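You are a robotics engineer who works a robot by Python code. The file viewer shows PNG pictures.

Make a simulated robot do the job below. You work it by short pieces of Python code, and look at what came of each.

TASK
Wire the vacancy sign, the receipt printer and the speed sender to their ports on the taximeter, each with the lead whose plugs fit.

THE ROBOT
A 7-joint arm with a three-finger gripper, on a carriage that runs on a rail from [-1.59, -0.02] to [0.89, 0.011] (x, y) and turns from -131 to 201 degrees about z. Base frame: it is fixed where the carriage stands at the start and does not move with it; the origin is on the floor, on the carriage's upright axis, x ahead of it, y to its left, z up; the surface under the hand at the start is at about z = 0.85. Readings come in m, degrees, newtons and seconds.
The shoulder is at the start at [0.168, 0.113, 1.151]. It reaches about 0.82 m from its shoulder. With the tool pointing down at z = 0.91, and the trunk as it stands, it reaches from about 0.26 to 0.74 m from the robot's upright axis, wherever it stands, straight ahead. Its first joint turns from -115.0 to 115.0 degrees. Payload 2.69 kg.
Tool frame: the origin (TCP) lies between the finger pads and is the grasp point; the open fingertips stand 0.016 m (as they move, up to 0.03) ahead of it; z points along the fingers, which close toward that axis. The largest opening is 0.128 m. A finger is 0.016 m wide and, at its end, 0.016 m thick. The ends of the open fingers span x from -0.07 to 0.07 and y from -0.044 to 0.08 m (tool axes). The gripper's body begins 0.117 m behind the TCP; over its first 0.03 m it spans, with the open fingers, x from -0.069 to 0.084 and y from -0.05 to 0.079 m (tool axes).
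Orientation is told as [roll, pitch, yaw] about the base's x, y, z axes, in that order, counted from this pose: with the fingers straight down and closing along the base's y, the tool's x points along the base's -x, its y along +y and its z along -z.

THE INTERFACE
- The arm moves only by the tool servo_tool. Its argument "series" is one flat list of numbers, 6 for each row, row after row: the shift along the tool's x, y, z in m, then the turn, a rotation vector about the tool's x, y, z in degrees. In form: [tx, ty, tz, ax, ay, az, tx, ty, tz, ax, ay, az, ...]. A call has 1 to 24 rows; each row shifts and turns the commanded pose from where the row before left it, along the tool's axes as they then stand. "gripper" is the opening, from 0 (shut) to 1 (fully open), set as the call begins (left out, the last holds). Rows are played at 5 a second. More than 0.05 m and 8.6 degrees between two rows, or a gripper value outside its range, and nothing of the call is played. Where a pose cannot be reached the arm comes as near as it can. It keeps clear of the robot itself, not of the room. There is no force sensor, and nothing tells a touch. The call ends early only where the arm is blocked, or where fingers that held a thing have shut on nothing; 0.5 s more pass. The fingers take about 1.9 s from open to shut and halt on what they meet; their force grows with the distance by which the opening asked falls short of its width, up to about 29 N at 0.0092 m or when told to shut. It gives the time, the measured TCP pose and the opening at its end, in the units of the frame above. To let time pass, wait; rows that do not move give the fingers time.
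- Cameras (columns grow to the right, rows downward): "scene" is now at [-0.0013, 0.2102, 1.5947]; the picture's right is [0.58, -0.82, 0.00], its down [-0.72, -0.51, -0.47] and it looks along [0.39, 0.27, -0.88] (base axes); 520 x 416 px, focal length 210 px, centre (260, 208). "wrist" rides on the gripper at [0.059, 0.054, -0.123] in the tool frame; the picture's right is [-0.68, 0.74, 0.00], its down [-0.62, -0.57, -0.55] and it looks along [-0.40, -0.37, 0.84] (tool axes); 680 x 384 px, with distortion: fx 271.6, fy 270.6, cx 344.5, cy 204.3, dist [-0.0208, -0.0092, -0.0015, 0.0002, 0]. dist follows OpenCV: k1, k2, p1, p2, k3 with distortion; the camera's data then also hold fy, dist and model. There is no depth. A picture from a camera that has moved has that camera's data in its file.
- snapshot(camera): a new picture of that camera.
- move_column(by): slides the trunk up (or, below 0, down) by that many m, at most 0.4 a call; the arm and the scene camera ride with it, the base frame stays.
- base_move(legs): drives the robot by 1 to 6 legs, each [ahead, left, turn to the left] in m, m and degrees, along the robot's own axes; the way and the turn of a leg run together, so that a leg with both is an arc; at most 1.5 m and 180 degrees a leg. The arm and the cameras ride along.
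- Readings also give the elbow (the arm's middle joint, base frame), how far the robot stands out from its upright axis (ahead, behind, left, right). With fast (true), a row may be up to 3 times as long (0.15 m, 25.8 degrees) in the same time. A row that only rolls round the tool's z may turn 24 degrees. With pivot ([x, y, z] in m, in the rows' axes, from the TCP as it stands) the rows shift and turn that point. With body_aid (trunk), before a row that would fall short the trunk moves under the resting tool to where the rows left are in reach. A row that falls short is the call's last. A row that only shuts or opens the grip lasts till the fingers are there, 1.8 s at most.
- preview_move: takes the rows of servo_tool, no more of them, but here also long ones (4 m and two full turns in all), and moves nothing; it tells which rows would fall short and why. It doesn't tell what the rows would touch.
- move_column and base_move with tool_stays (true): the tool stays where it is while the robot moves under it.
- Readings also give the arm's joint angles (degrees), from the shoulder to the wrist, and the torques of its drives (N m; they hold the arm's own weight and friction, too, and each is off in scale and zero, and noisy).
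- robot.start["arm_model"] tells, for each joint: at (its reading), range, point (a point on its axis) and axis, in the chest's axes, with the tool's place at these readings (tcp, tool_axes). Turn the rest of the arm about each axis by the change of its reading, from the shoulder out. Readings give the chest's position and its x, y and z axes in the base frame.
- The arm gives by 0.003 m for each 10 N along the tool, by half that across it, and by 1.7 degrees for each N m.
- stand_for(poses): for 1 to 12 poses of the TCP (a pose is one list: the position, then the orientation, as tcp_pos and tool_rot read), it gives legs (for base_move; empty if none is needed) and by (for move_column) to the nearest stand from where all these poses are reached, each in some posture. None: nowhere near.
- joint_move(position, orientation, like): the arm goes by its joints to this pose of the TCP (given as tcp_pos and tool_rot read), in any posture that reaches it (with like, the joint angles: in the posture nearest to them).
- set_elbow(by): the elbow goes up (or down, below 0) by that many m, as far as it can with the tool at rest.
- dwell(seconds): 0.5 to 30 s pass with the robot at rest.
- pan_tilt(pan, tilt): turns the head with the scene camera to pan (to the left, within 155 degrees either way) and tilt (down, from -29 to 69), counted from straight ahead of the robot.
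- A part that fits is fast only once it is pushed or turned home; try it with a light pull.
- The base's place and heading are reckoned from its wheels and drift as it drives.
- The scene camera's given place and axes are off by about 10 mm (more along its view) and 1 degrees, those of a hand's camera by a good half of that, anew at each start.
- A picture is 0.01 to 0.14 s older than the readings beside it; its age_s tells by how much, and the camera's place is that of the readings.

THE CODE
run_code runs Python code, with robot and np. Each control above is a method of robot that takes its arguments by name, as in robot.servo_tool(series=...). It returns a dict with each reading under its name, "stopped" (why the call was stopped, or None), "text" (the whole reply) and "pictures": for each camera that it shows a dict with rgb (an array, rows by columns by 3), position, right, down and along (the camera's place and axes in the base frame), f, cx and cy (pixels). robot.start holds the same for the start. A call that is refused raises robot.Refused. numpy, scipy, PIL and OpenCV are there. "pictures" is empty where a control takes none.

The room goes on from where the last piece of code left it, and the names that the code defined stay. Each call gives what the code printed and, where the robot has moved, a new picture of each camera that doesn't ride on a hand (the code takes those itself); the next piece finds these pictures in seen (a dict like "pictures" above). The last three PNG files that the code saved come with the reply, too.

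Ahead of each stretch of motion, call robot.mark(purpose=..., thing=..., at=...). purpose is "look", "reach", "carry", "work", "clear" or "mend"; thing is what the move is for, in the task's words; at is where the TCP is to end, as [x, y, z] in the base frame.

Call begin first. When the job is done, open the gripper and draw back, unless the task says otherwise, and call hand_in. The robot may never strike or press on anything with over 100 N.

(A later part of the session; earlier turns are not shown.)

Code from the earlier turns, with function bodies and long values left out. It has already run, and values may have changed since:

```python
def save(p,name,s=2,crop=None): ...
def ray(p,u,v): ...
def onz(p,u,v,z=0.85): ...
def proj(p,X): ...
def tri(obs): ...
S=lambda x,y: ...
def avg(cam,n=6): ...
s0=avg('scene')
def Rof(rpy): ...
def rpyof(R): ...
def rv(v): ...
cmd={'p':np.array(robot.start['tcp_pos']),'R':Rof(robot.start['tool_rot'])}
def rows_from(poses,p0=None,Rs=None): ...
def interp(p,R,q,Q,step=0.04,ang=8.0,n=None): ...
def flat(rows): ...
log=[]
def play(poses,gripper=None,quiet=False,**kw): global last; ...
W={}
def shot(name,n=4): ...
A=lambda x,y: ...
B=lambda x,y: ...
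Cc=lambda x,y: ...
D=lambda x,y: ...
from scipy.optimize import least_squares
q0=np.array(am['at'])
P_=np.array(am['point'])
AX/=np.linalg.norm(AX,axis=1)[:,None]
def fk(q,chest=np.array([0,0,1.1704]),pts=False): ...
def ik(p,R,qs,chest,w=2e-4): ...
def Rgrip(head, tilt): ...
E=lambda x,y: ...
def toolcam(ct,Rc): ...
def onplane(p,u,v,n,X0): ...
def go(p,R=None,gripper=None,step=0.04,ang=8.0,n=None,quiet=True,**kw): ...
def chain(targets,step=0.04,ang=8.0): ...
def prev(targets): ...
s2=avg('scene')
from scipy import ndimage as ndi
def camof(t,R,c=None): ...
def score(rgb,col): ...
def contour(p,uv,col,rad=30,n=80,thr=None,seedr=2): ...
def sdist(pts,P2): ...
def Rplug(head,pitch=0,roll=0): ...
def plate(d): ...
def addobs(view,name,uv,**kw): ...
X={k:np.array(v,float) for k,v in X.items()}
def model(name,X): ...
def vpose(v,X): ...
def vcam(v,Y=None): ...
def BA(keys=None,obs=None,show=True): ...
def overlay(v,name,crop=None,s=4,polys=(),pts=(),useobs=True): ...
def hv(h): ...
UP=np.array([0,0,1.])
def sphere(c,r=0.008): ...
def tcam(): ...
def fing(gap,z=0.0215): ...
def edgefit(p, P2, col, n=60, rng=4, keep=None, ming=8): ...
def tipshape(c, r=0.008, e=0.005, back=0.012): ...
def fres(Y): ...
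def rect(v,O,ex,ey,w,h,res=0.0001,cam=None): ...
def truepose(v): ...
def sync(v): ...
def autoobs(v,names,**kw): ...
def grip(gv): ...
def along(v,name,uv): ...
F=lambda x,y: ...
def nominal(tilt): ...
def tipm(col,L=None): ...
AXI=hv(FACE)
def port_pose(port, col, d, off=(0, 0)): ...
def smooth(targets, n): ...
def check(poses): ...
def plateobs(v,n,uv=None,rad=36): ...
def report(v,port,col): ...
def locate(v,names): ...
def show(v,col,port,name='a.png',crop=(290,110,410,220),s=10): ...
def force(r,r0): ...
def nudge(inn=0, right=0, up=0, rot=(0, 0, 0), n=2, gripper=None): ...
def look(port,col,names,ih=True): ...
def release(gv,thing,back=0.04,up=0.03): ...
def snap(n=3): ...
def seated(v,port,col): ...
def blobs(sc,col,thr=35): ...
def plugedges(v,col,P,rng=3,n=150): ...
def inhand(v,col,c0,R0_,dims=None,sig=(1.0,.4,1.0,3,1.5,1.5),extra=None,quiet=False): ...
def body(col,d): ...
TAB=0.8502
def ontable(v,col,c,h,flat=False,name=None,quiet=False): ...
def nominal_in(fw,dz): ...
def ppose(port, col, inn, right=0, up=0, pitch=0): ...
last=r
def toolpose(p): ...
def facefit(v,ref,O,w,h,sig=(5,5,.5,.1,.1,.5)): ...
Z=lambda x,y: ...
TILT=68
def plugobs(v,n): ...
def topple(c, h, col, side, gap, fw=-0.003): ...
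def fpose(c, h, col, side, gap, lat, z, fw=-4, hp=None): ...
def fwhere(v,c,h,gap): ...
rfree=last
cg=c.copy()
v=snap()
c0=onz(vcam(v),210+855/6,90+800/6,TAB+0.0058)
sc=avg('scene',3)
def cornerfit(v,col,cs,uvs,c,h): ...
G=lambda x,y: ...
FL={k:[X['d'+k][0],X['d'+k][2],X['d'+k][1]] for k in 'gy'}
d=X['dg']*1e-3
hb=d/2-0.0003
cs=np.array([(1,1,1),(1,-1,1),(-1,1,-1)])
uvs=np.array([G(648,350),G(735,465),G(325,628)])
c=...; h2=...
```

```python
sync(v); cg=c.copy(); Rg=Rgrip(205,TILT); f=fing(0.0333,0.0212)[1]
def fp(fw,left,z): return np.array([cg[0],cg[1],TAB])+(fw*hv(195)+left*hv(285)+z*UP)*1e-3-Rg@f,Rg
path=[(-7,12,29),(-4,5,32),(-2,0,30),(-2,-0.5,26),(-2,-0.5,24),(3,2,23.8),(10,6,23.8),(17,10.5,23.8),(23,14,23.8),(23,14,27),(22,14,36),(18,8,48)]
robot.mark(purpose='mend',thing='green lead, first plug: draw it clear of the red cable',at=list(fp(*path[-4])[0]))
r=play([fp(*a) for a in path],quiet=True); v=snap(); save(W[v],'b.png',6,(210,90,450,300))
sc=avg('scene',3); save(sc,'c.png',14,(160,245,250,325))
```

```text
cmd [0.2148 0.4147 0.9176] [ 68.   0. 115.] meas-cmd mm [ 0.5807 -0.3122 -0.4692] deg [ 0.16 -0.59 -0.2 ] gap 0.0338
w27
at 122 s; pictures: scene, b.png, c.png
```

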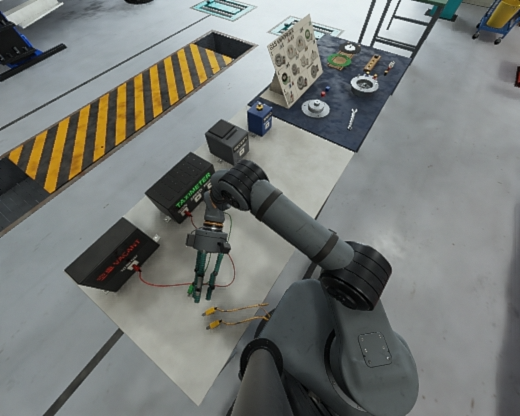

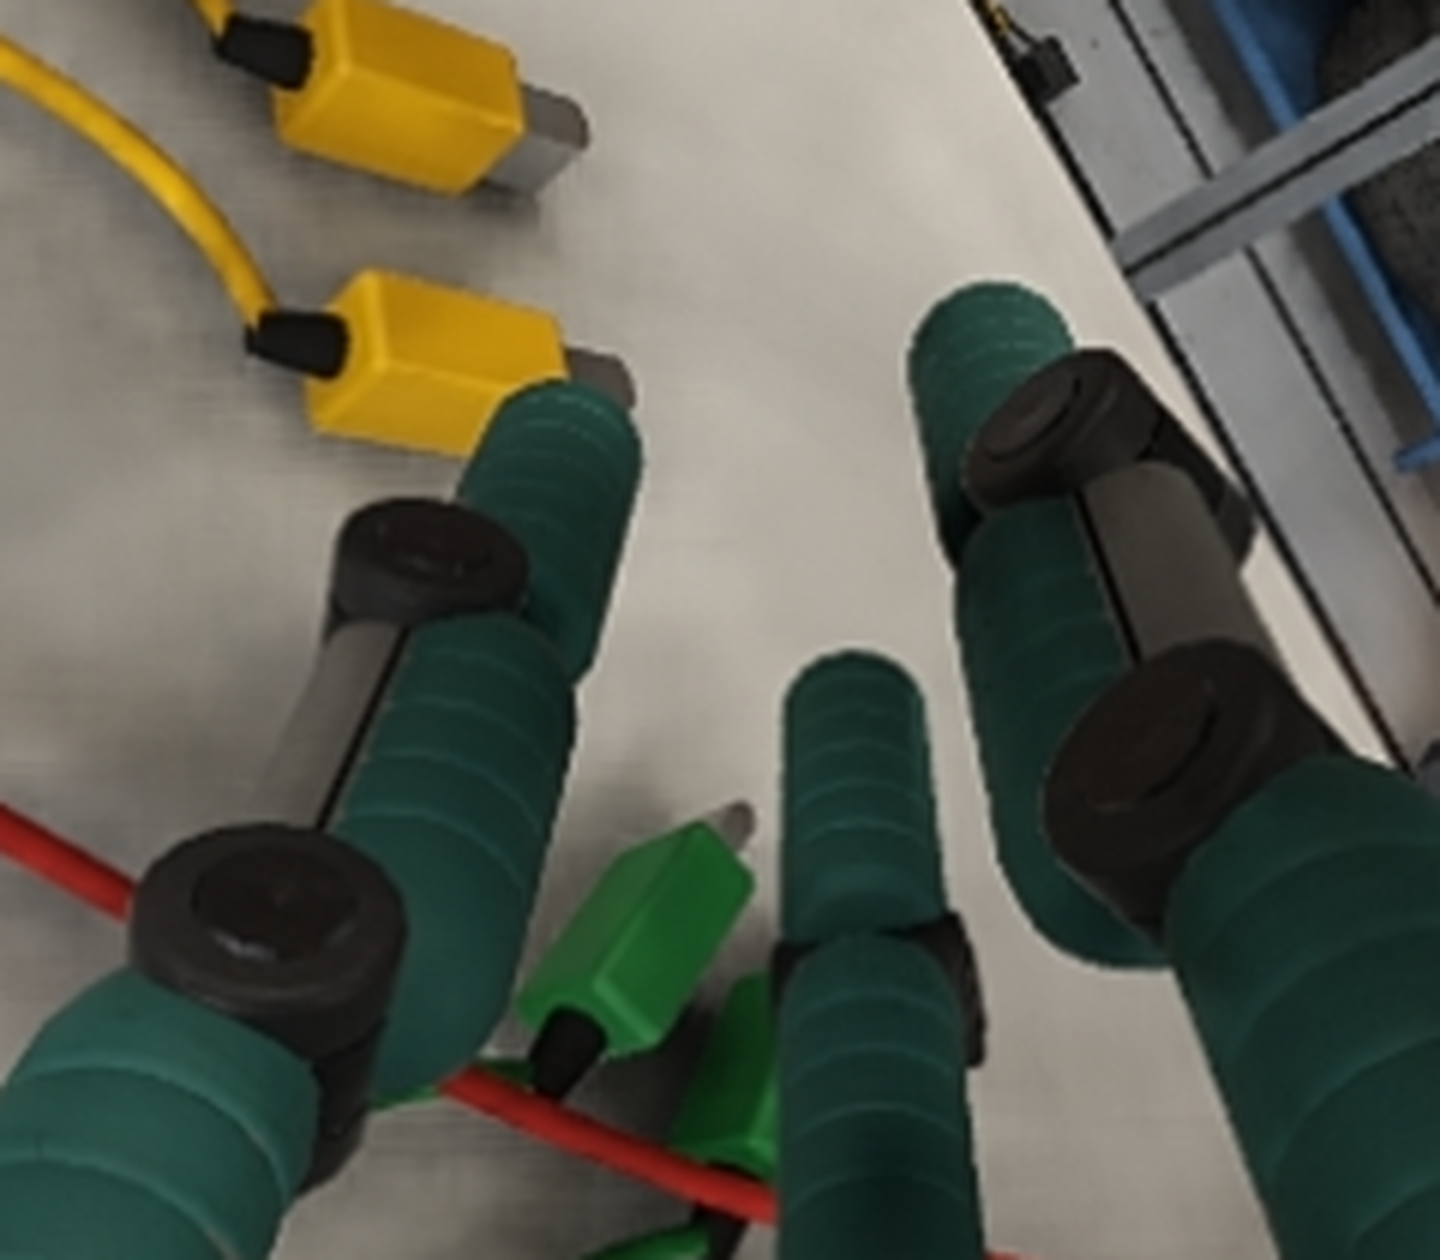

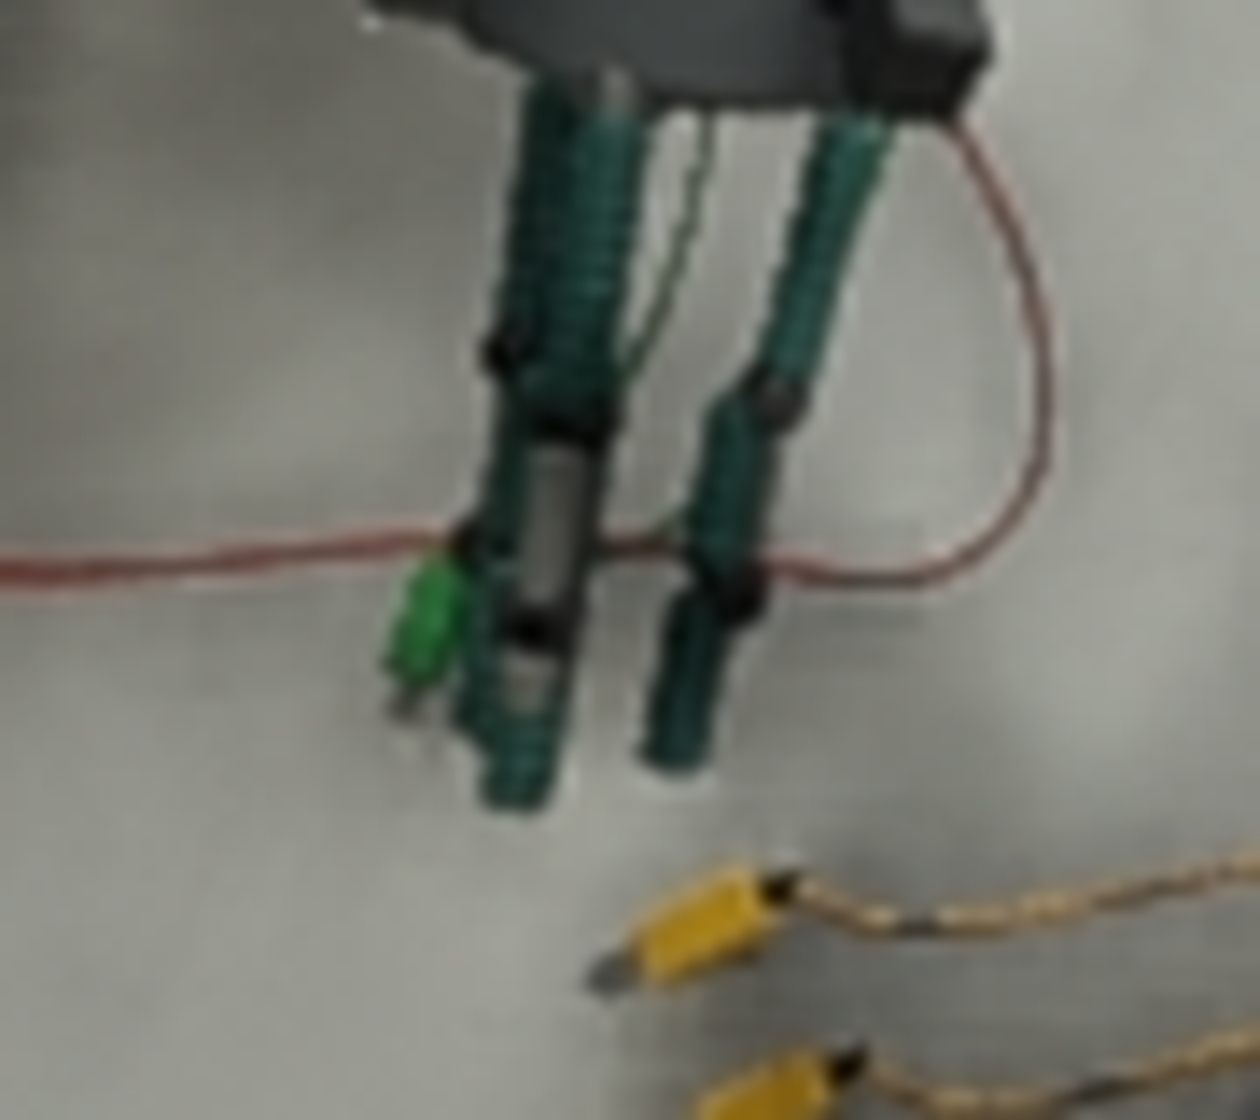

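```python
plugobs(v,'y1'); plugobs(v,'y2'); locate(v,[])
c0=onz(vcam(v),210+640/6,90+940/6,TAB+0.0088)
c,h2=ontable(v,'g',c0,190); print((c-cg)@hv(195)*1e3,(c-cg)@hv(285)*1e3); fwhere(v,c,h2,0.0336)
d=X['g2'][:3]*1e-3-c; print('g2 fw',d@hv(h2)*1e3,'left',d@hv(h2+90)*1e3)
for a in[(0,822),(130,900),(450,1085),(600,1148),(770,1205)]:
    P=onz(vcam(v),210+a[0]/6,90+a[1]/6,0.863)-c; print('red strand fw %.0f left %.0f'%(P@hv(h2)*1e3,P@hv(h2+90)*1e3))
save(W[v],'b.png',2.3)
```

```text
v [-0.29 -0.96  0.51 -0.06  0.03  0.03] [('y1', 82, 0.14), ('y2', 67, 0.12)]
fit d [-0.68  0.02  0.05 -0.22 -0.43  4.4 ] +- [0.27 0.13 0.29 0.64 0.87 0.62] 124 res 0.11
fit d [-0.04  0.02  0.05 -0.27 -0.41  0.02] +- [0.26 0.15 0.29 0.64 0.86 0.61] 124 res 0.11
plug at [201.2 437.6 859.1] heading 194.4
6.729713766489172 0.729630069470112
finger fw 10.6 left 7.7 z 47.4
finger fw 2.8 left 49.9 z 47.5
g2 fw 0.9756540253558827 left -25.2056009429708
red strand fw -43 left 60
red strand fw -40 left 47
red strand fw -32 left 10
red strand fw -25 left -8
red strand fw -15 left -31
at 122 s; pictures: a.png, b.png
```

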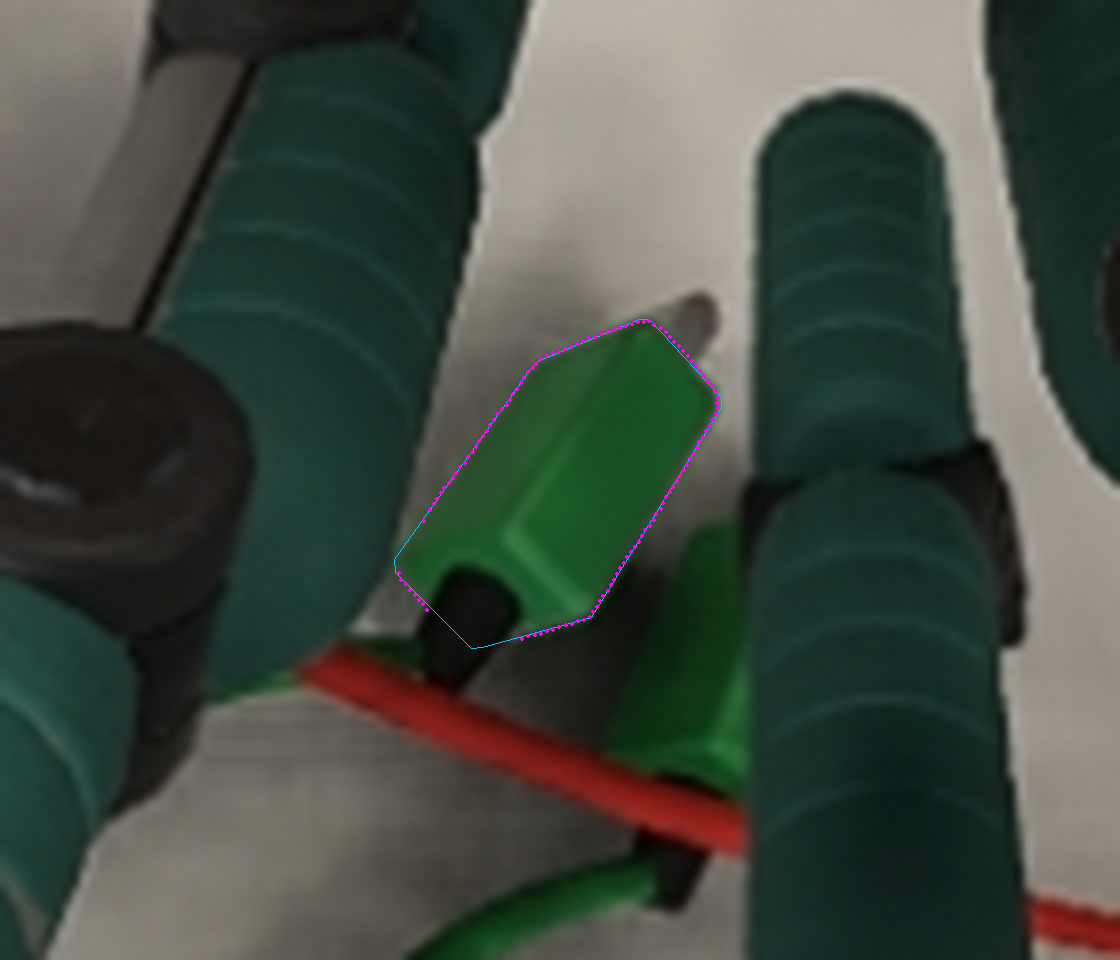

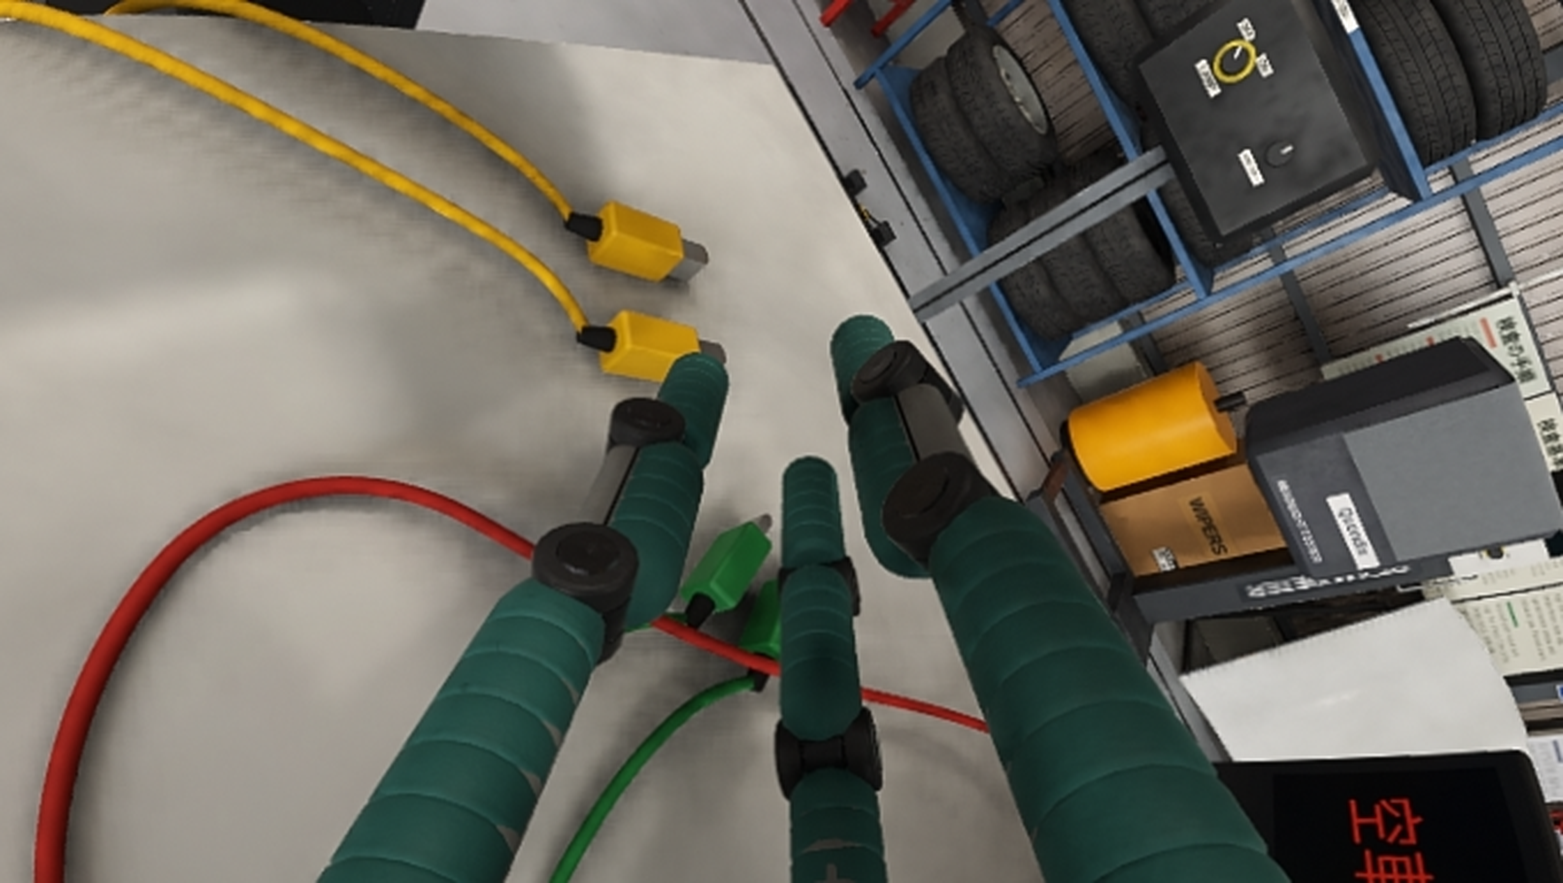

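```python
b=blobs(sc,'y'); print(b)
so=np.mean([X['y1'][:3]+X['y2'][:3]],0)/2e3-np.mean([q[0] for q in b],0)*1e-3; so[2]=0; print(so)
scc=dict(sc); scc['position']=sc['position']+so
sr=score(sc['rgb'],'r'); wr=score(W[v]['rgb'],'r'); out=[]
for u in list(range(146,193,3))+[204,216,220,224]:
    col=sr[279:290,u]; w=np.clip(col-np.median(col)-3,0,None); vv=279.5+(w*np.arange(11)).sum()/w.sum()
    zs=np.arange(0,0.03,0.0005); P=np.array([onz(scc,u+.5,vv,TAB+z) for z in zs]); uv=proj(vcam(v),P)
    s_=np.clip(ndi.map_coordinates(wr,[uv[:,1]-.5,uv[:,0]-.5],order=1)-35,0,None)
    print(u,round(vv,1),(P[16]*1e3).round(1)[:2],'z',None if s_.sum()==0 else round((s_*zs).sum()/s_.sum()*1e3,1),int((s_>0).sum()))
for a in[(862,691),(920,706),(986,728)]:
    print([ (onz(vcam(v),a[0]/2.3,a[1]/2.3,TAB+z)*1e3).round(1) for z in(0.006,0.013)])
```

```text
[(array([178.2, 357.7, 858. ]), 149, 60), (array([158.5, 322.9, 858. ]), 147, 63)]
[0.0032 0.0073 0.    ]
146 282.9 [123.  595.8] z None 0
149 284.0 [126.3 584.8] z None 0
152 285.0 [130.  574.3] z None 0
155 285.4 [134.8 565.1] z None 0
158 285.9 [139.5 555.8] z 15.9 15
161 286.0 [144.9 547.3] z 15.1 22
164 286.1 [150.4 538.9] z 12.8 23
167 286.0 [156.5 531.2] z 12.4 23
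170 285.7 [162.7 523.5] z 11.0 25
173 285.4 [169.3 516.3] z 11.2 26
176 284.9 [176.  509.1] z 11.6 25
179 284.8 [182.  501.2] z 14.1 6
182 284.3 [188.8 494.1] z None 0
185 284.0 [195.3 486.7] z None 0
188 283.7 [201.7 479.2] z None 0
191 283.2 [208.7 472.1] z 12.4 18
204 283.7 [232.4 435.4] z None 0
216 285.5 [250.9 398.9] z 6.0 18
220 286.0 [257.6 387.1] z 6.2 18
224 286.1 [264.8 375.9] z 4.2 18
[array([176.4, 504.1, 856.2]), array([182.9, 499.5, 863.2])]
[array([154.5, 529.2, 856.2]), array([162. , 523.4, 863.2])]
[array([126.2, 564.7, 856.2]), array([134.9, 557.3, 863.2])]
at 122 s; pictures: none, as the robot has not moved
```

```python
def Rz(a): return rv([0,0,a])
sync(v); Rs_=Rgrip(217,10)@Rz(60); CP=Rz(-60)@np.array([0,-0.0045,0.0215]); sp=np.array([0.1815,0.5015,TAB+0.0128])
poses=smooth([(sp+0.055*UP-Rs_@CP+[0.006,-0.012,0],Rgrip(216,16)@Rz(54)),(sp+0.03*UP-Rs_@CP,Rs_),(sp+0.016*UP-Rs_@CP,Rs_)],12); print(len(poses))
robot.mark(purpose='mend',thing='red cable, lying over the green plugs',at=list(sp-Rs_@CP))
if check(poses):
    r=play(poses,gripper=0.22); v=snap()
    overlay(v,'b.png',(190,60,500,330),5,pts=[proj(vcam(v),[sp+hv(130)*s for s in np.arange(-.04,.041,.01)])],useobs=False)
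```

```text
12
every row is in reach
time_s: 124.3
tcp_pos: [0.1806, 0.5011, 0.9019]
tool_rot: [5.0, 8.7, 67.9]
finger_gap: 0.0285
joint angles: [-68.1, -43.0, 48.1, 93.1, 1.2, 49.9, 19.6]
joint torques: [0.27, -0.28, -16.01, -4.31, 0.3, 0.13, 0.01]
elbow: [0.2793, 0.3682, 1.3363]
joints allow a turn about the tool's z of: [160.0, -190.0]
trunk travel left (down, up): [-0.788, 0.202]
robot x, y, heading: [0.2449, 0.0033, -0.3]
stands out: [0.855, 2.048, 0.588, 0.219]
chest position: [0.2462, 0.0029, 1.1709]
chest axes: [[1.0, -0.0033, 0.0002], [0.0033, 1.0, -0.0002], [-0.0002, 0.0002, 1.0]]
head pan, tilt: [35.2, 61.7]
cmd [0.1809 0.5011 0.901 ] [ 5.0384  8.6492 67.3813] meas-cmd mm [-0.3424  0.0202  0.9452] deg [-0.06 -0.02  0.52] gap 0.0285
w28
at 124 s; pictures: scene, b.png
```

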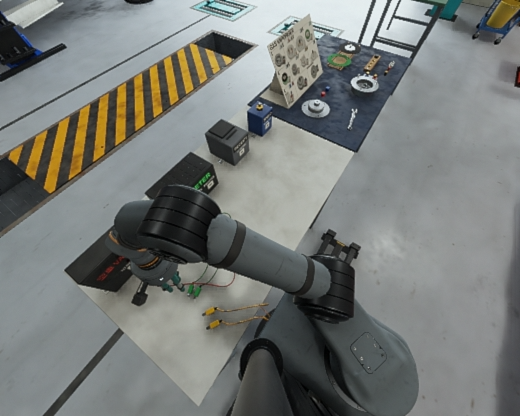

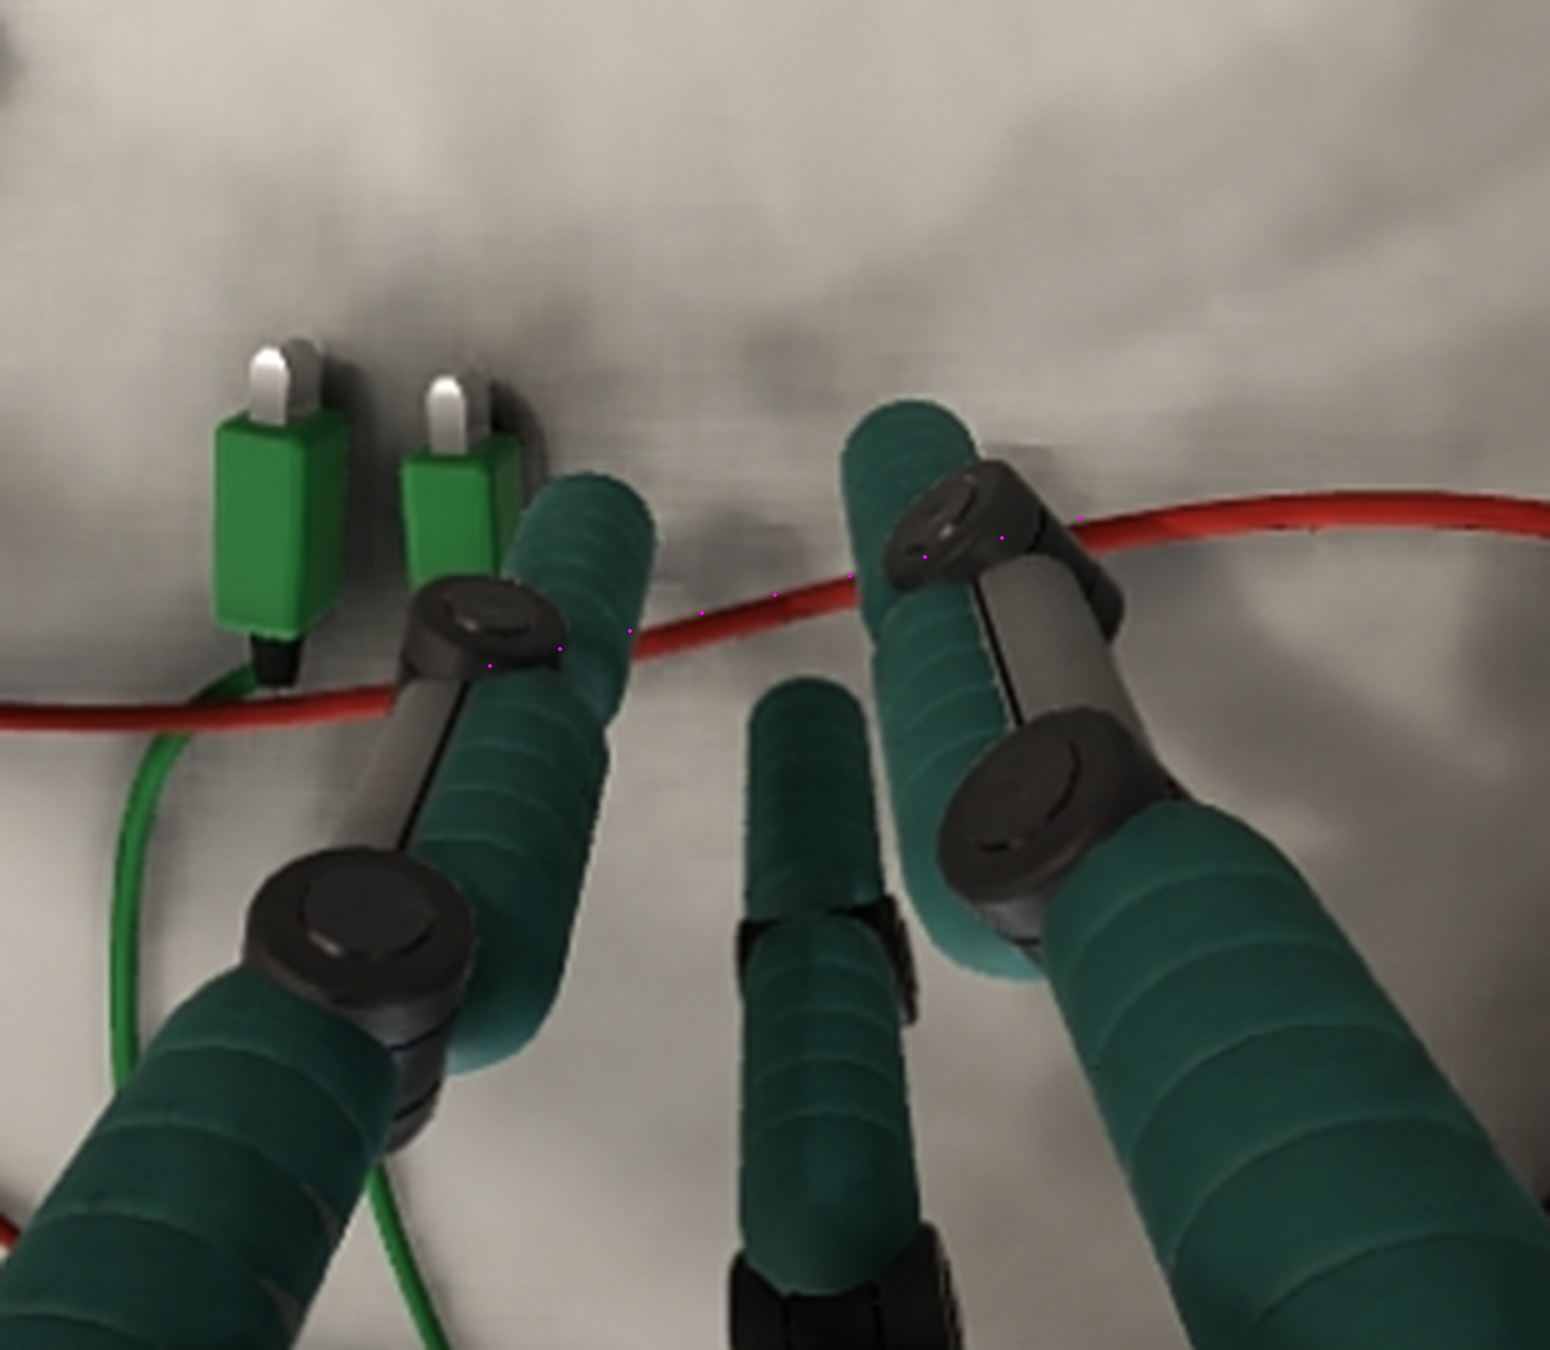

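```python
def plane_of(v,a,b):
    o,d1=ray(vcam(v),*a); _,d2=ray(vcam(v),*b); n=np.cross(d1,d2); return n/np.linalg.norm(n),o
n,o=plane_of('w28',(190+660/5,60+640/5),(190+850/5,60+591/5)); P=onplane(vcam('w27'),862/2.3,691/2.3,n,o); print(P)
sync(v); sp=np.array([P[0],P[1],TAB+0.0128])+0.003*hv(130)
r=go(sp-Rs_@CP,Rs_,n=3); r=grip(0.0075/0.128)
se=np.array([0.247,0.542,TAB+0.018]); Re=Rgrip(205,10)@Rz(60)
robot.mark(purpose='mend',thing='red cable: lay it back, off the green plugs',at=list(se-Re@CP))
r=play(smooth([(sp+0.014*UP+0.012*hv(35)-Rs_@CP,Rs_),(se+0.008*UP-0.012*hv(30)-Re@CP,Re),(se-Re@CP,Re)],7),quiet=True); v=snap(); save(W[v],'b.png',2.3)
```

```text
[0.1863 0.4971 0.8669]
cmd [0.1838 0.499  0.885 ] [ 5.0384  8.6492 67.3813] meas-cmd mm [-1.4254 -2.2008  0.5452] deg [ 0.28  0.27 -0.04] gap 0.0285
cmd [0.1838 0.499  0.885 ] [ 5.0384  8.6492 67.3813] meas-cmd mm [-1.2254 -2.2008  0.5452] deg [ 0.28  0.27 -0.04] gap 0.0077
cmd [0.2464 0.5417 0.8902] [ 5.0384  8.6492 55.3813] meas-cmd mm [-1.0672 -1.6049  0.0452] deg [ 0.35  0.07 -0.12] gap 0.0077
w29
at 128 s; pictures: scene, b.png
```

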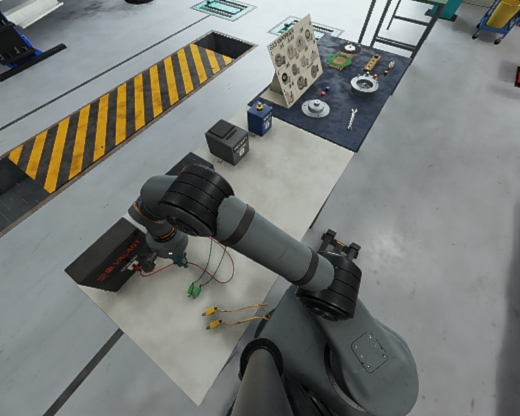

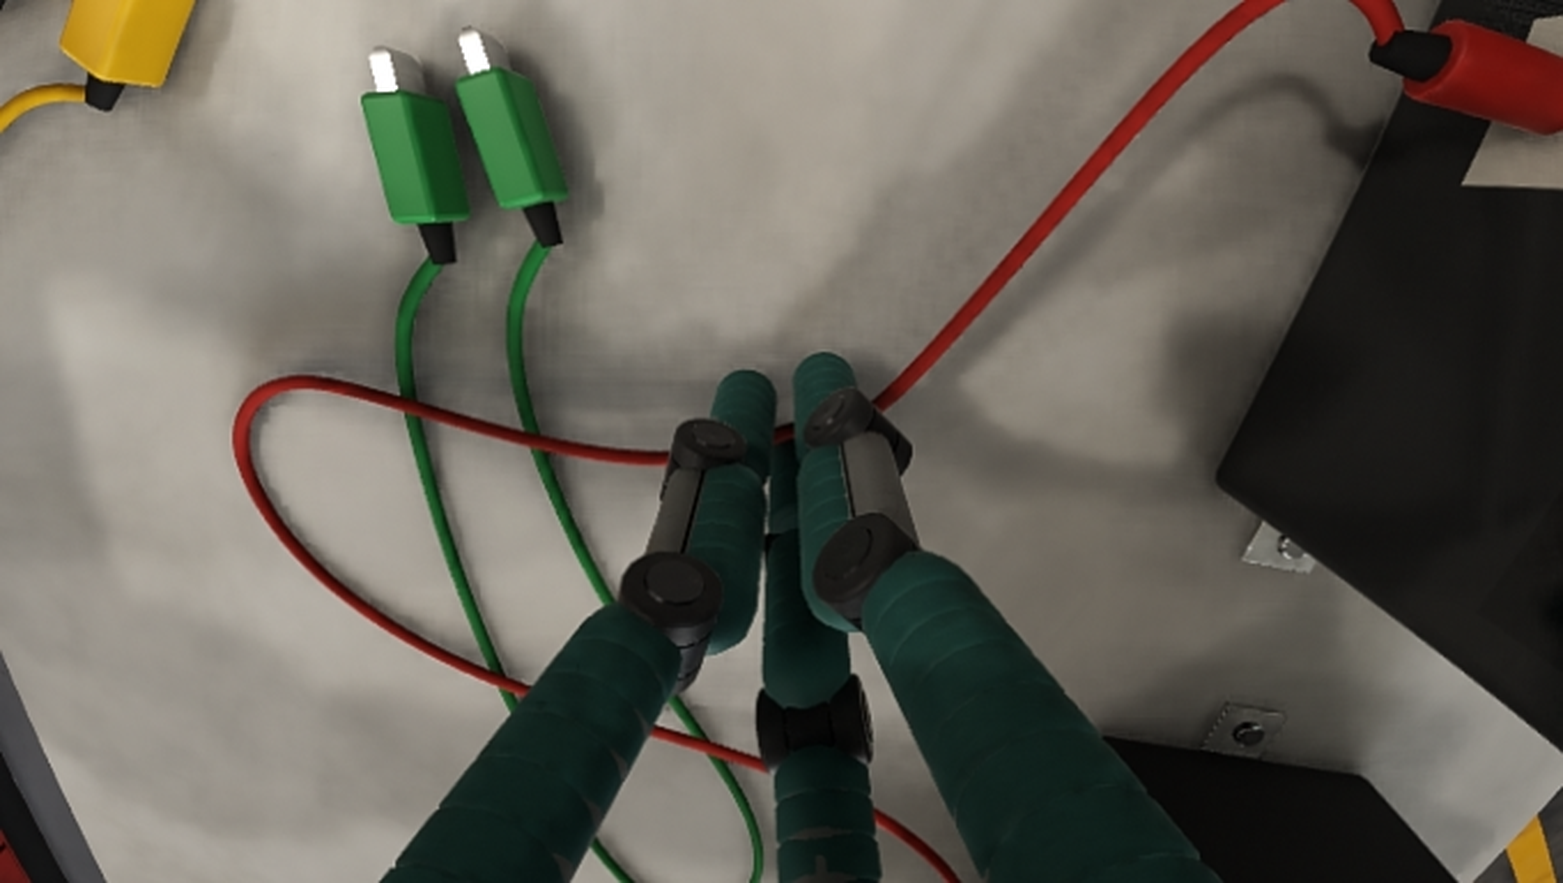

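```python
cg1,hg1=ontable(v,'g',onz(vcam(v),413/2.3,158/2.3,TAB+.0088),194.4,quiet=True)
cg2,hg2=ontable(v,'g',onz(vcam(v),512/2.3,140/2.3,TAB+.0088),202,quiet=True)
d=cg1-cg2; print('g1 from g2: fw',d@hv(hg2)*1e3,'left',d@hv(hg2+90)*1e3)
TILT=62; SK=6
def Rg2(h,tilt=None): return Rgrip(h,TILT if tilt is None else tilt)@Rz(120)
PIN=Rz(-120)@np.array([0,-0.0076,0.0212])
def gpose(c,h,fw,left,z): 
    R=Rg2(h+SK); return np.array([c[0],c[1],TAB])+(fw*hv(h)+left*hv(h+90)+z*UP)*1e-3-R@PIN,R
sync(v); p0,Rr=cmd['p'].copy(),cmd['R'].copy()
pre=[(p0-0.004*UP,Rr),(p0-0.005*UP,Rr),(p0-0.004*UP,Rr),(p0+0.008*UP,Rr)]
cmd['p']=p0+0.008*UP
poses=pre+smooth([(p0+0.04*UP,Rr),(gpose(cg2,hg2,-24,0,58)[0],Rgrip(hg2+SK,52)@Rz(108)),gpose(cg2,hg2,-22,0,33)],12); cmd['p']=p0; print(len(poses))
# the later way, for the reach check only
Rq=Rg2(hg2+SK); HR=Rq.T@Rplug(hg2,0,90); Hc=PIN+Rq.T@(0.009*hv(hg2)-0.0017*UP)
pi_,Ri=port_pose('PRINTER','g',0.02); print(pi_,Ri[:,2],'down dir in tool',np.degrees(np.arctan2(-Ri[2,1],-Ri[2,0]))%360)
check(poses+[gpose(cg2,hg2,-9,0,10)])
prev([gpose(cg2,hg2,-9,0,10),gpose(cg2,hg2,-9,0,90),([0.36,0.50,0.99],Rg2(135,70)@Rz(-45)),(pi_+0.05*UP-0.02*AXI,Ri),(pi_,Ri),port_pose('PRINTER','g',-0.02)])
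```

```text
plug at [201.4 439.  859.5] heading 194.5
plug at [192.7 461.9 859.2] heading 204.6
g1 from g2: fw 1.6944928639517773 left 24.471422534810102
16
[0.5196 0.5998 0.8957] [ 0.4584  0.8839 -0.0923] down dir in tool 242.8248802443096
every row is in reach
every row is in reach
at 128 s; pictures: scene, a.png
```

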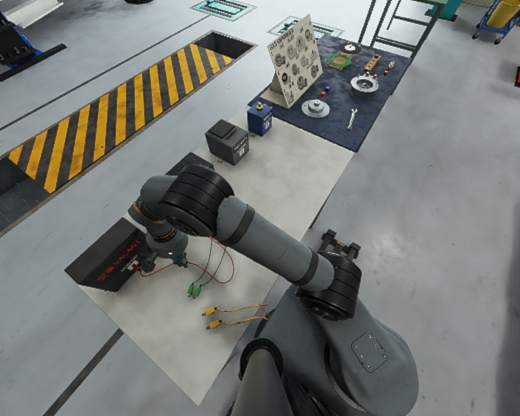

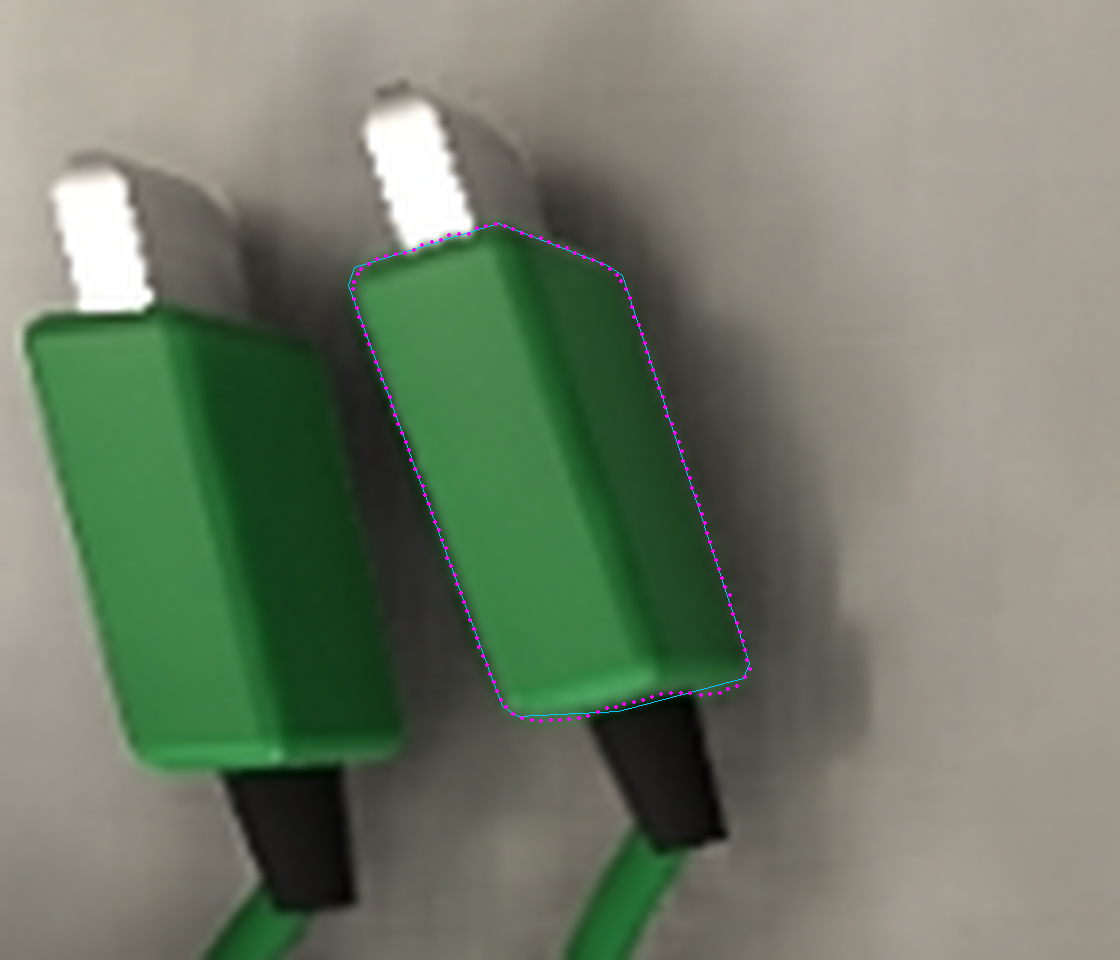

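```python
print('taxi top',tri([(vcam('w0'),*B(785,400)),(vcam('w1'),*A(1010,698)),(vcam('w14'),765/2,52/2)]))
def jframes(q,chest):
    R=np.eye(3); t=np.zeros(3); out=[]
    for i in range(7):
        Ri=rv(AX[i]*(q[i]-q0[i])); t=t+R@(P_[i]-Ri@P_[i]); R=R@Ri; out.append((R.copy(),t+chest))
    return out
def drawarm(sc,q,chest,name,s=6,half=70):
    sc=dict(sc); sc['position']=sc['position']+[0.002,0.004,0]
    p,R,pts=fk(q,chest,True); u=proj(sc,pts[5])[0].astype(int); crop=(u[0]-half,max(0,u[1]-half),u[0]+half,max(0,u[1]-half)+2*half)
    W['tmp']=sc; overlay('tmp',name,crop,s,polys=[proj(sc,sphere(pts[5],r)) for r in(0.04,0.05,0.06)],pts=[proj(sc,pts[3:])],useobs=False); del W['tmp']
drawarm(s0,q0,np.array([0,0,1.1704]),'a.png')
drawarm(s2,np.array([-14.2,-38.8,35.7,94.3,5.0,81.1,-67.1]),np.array([0,0,1.1704]),'b.png',9,45)
CH=np.array(last['chest position'])
drawarm(sc,np.array(log[-5][1]['joint angles']),CH,'c.png',9,45)
for a in[(-22,0,14.5),(-9,0,10.5)]:
    q,e=ik(*gpose(cg2,hg2,*a),np.array([-44.6,-38.6,77.1,75.8,23.4,99.8,23]),CH); print(q.round(),fk(q,CH,True)[2][3:])
```

```text
taxi top (array([0.3471, 0.668 , 0.9761]), [0.0011, 0.0013, 0.0005])
[-57. -28.  85.  52.  10. 110.  28.] [[0.4205 0.4217 1.1603]
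 [0.4279 0.4977 1.1293]
 [0.4385 0.6047 1.0128]
 [0.3853 0.5732 0.98  ]]
[-56. -30.  85.  55.  12. 107.  28.] [[0.414  0.4217 1.1632]
 [0.4193 0.4966 1.1293]
 [0.4267 0.5993 1.0088]
 [0.3735 0.5678 0.976 ]]
at 128 s; pictures: a.png, b.png, c.png
```

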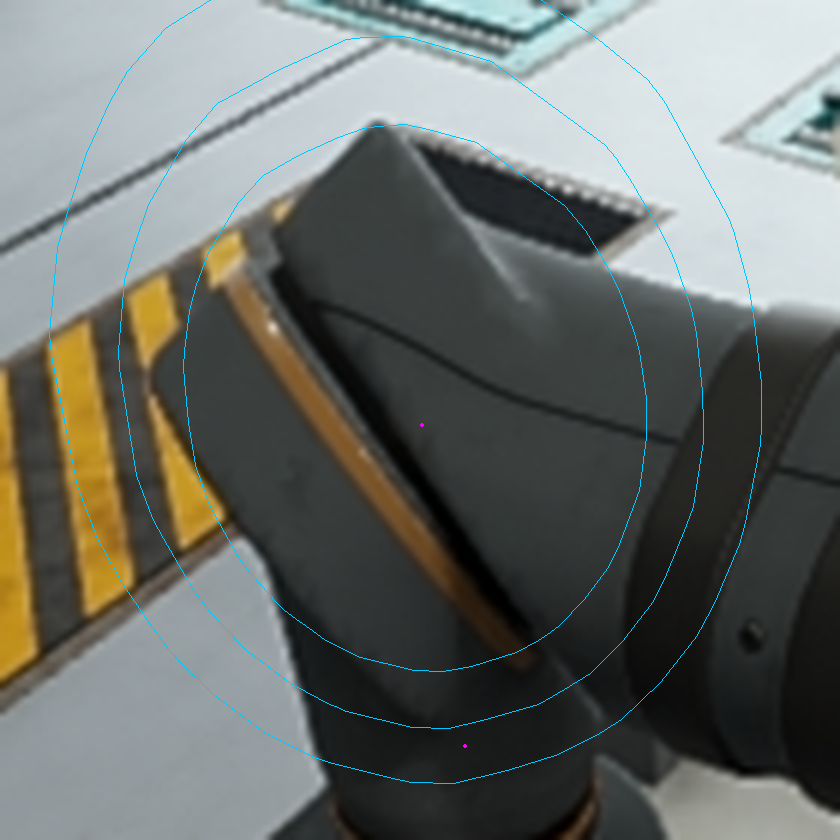

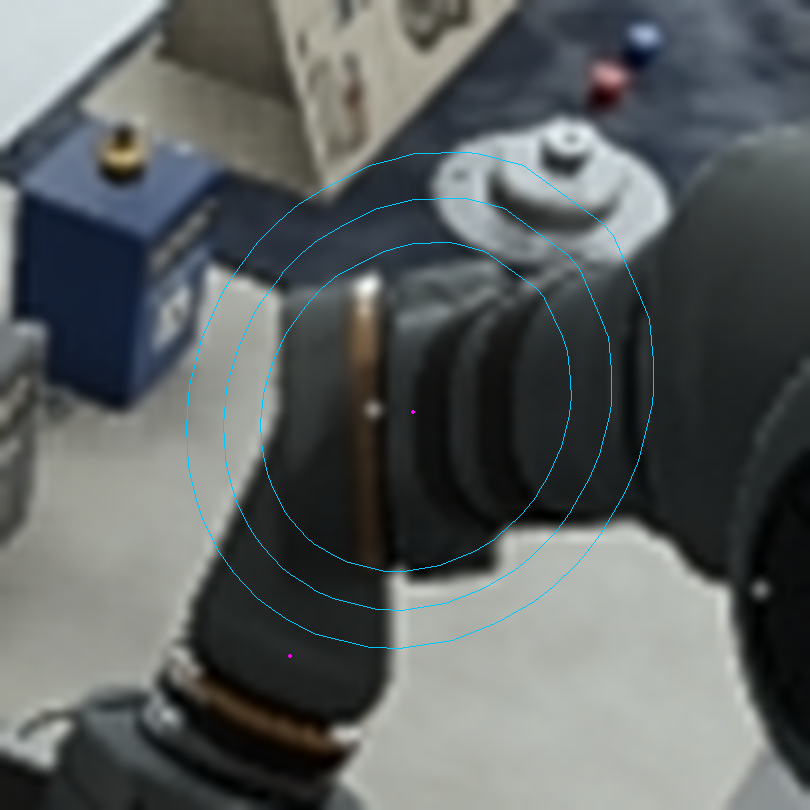

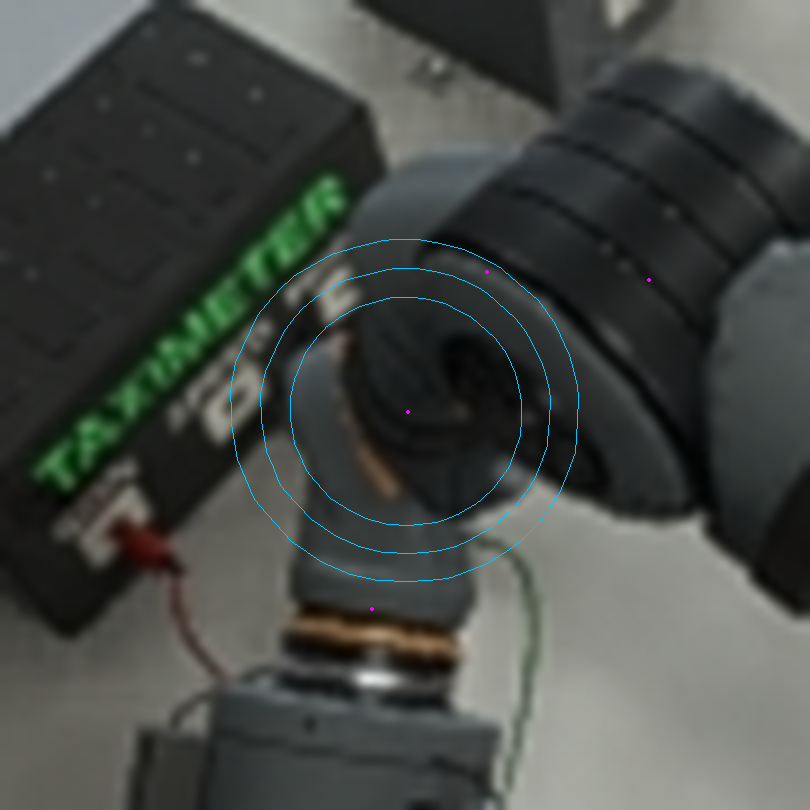

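```python
robot.mark(purpose='clear',thing='red cable',at=list(poses[4][0]))
r=play(poses[:5],gripper=0.19,quiet=True)
robot.mark(purpose='reach',thing='green lead, first plug',at=list(gpose(cg2,hg2,-9,0,10.5)[0]))
r=play(poses[5:]+[gpose(cg2,hg2,-22,0,30)]); v=snap(); save(W[v],'b.png',2.3)
sc=avg('scene',3); save(sc,'c.png',7,(97,154,307,334))
```

```text
cmd [0.2454 0.5402 0.9259] [ 5.3205  8.4102 55.2375] meas-cmd mm [-0.8354  0.6571 -1.3604] deg [ 0.05  0.06 -0.05] gap 0.0248
time_s: 132.5
tcp_pos: [0.2264, 0.4796, 0.896]
tool_rot: [-43.8, 50.1, -20.7]
finger_gap: 0.0248
joint angles: [-66.4, -15.0, 80.4, 60.2, 8.0, 109.4, 24.2]
joint torques: [0.07, -0.35, -17.1, -3.25, 0.95, 1.43, -0.06]
elbow: [0.4152, 0.4335, 1.1848]
joints allow a turn about the tool's z of: [150.0, -200.0]
trunk travel left (down, up): [-0.788, 0.202]
robot x, y, heading: [0.2449, 0.0033, -0.3]
stands out: [0.855, 2.048, 0.657, 0.218]
chest position: [0.2464, 0.0027, 1.1709]
chest axes: [[1.0, -0.0033, 0.0], [0.0033, 1.0, 0.0], [0.0, 0.0, 1.0]]
head pan, tilt: [35.2, 61.7]
cmd [0.2258 0.4788 0.8969] [-43.2396  49.8763 -20.2562] meas-cmd mm [ 0.6272  0.7977 -0.8632] deg [-0.26  0.34 -0.01] gap 0.0248
w30
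at 132 s; pictures: scene, b.png, c.png
```

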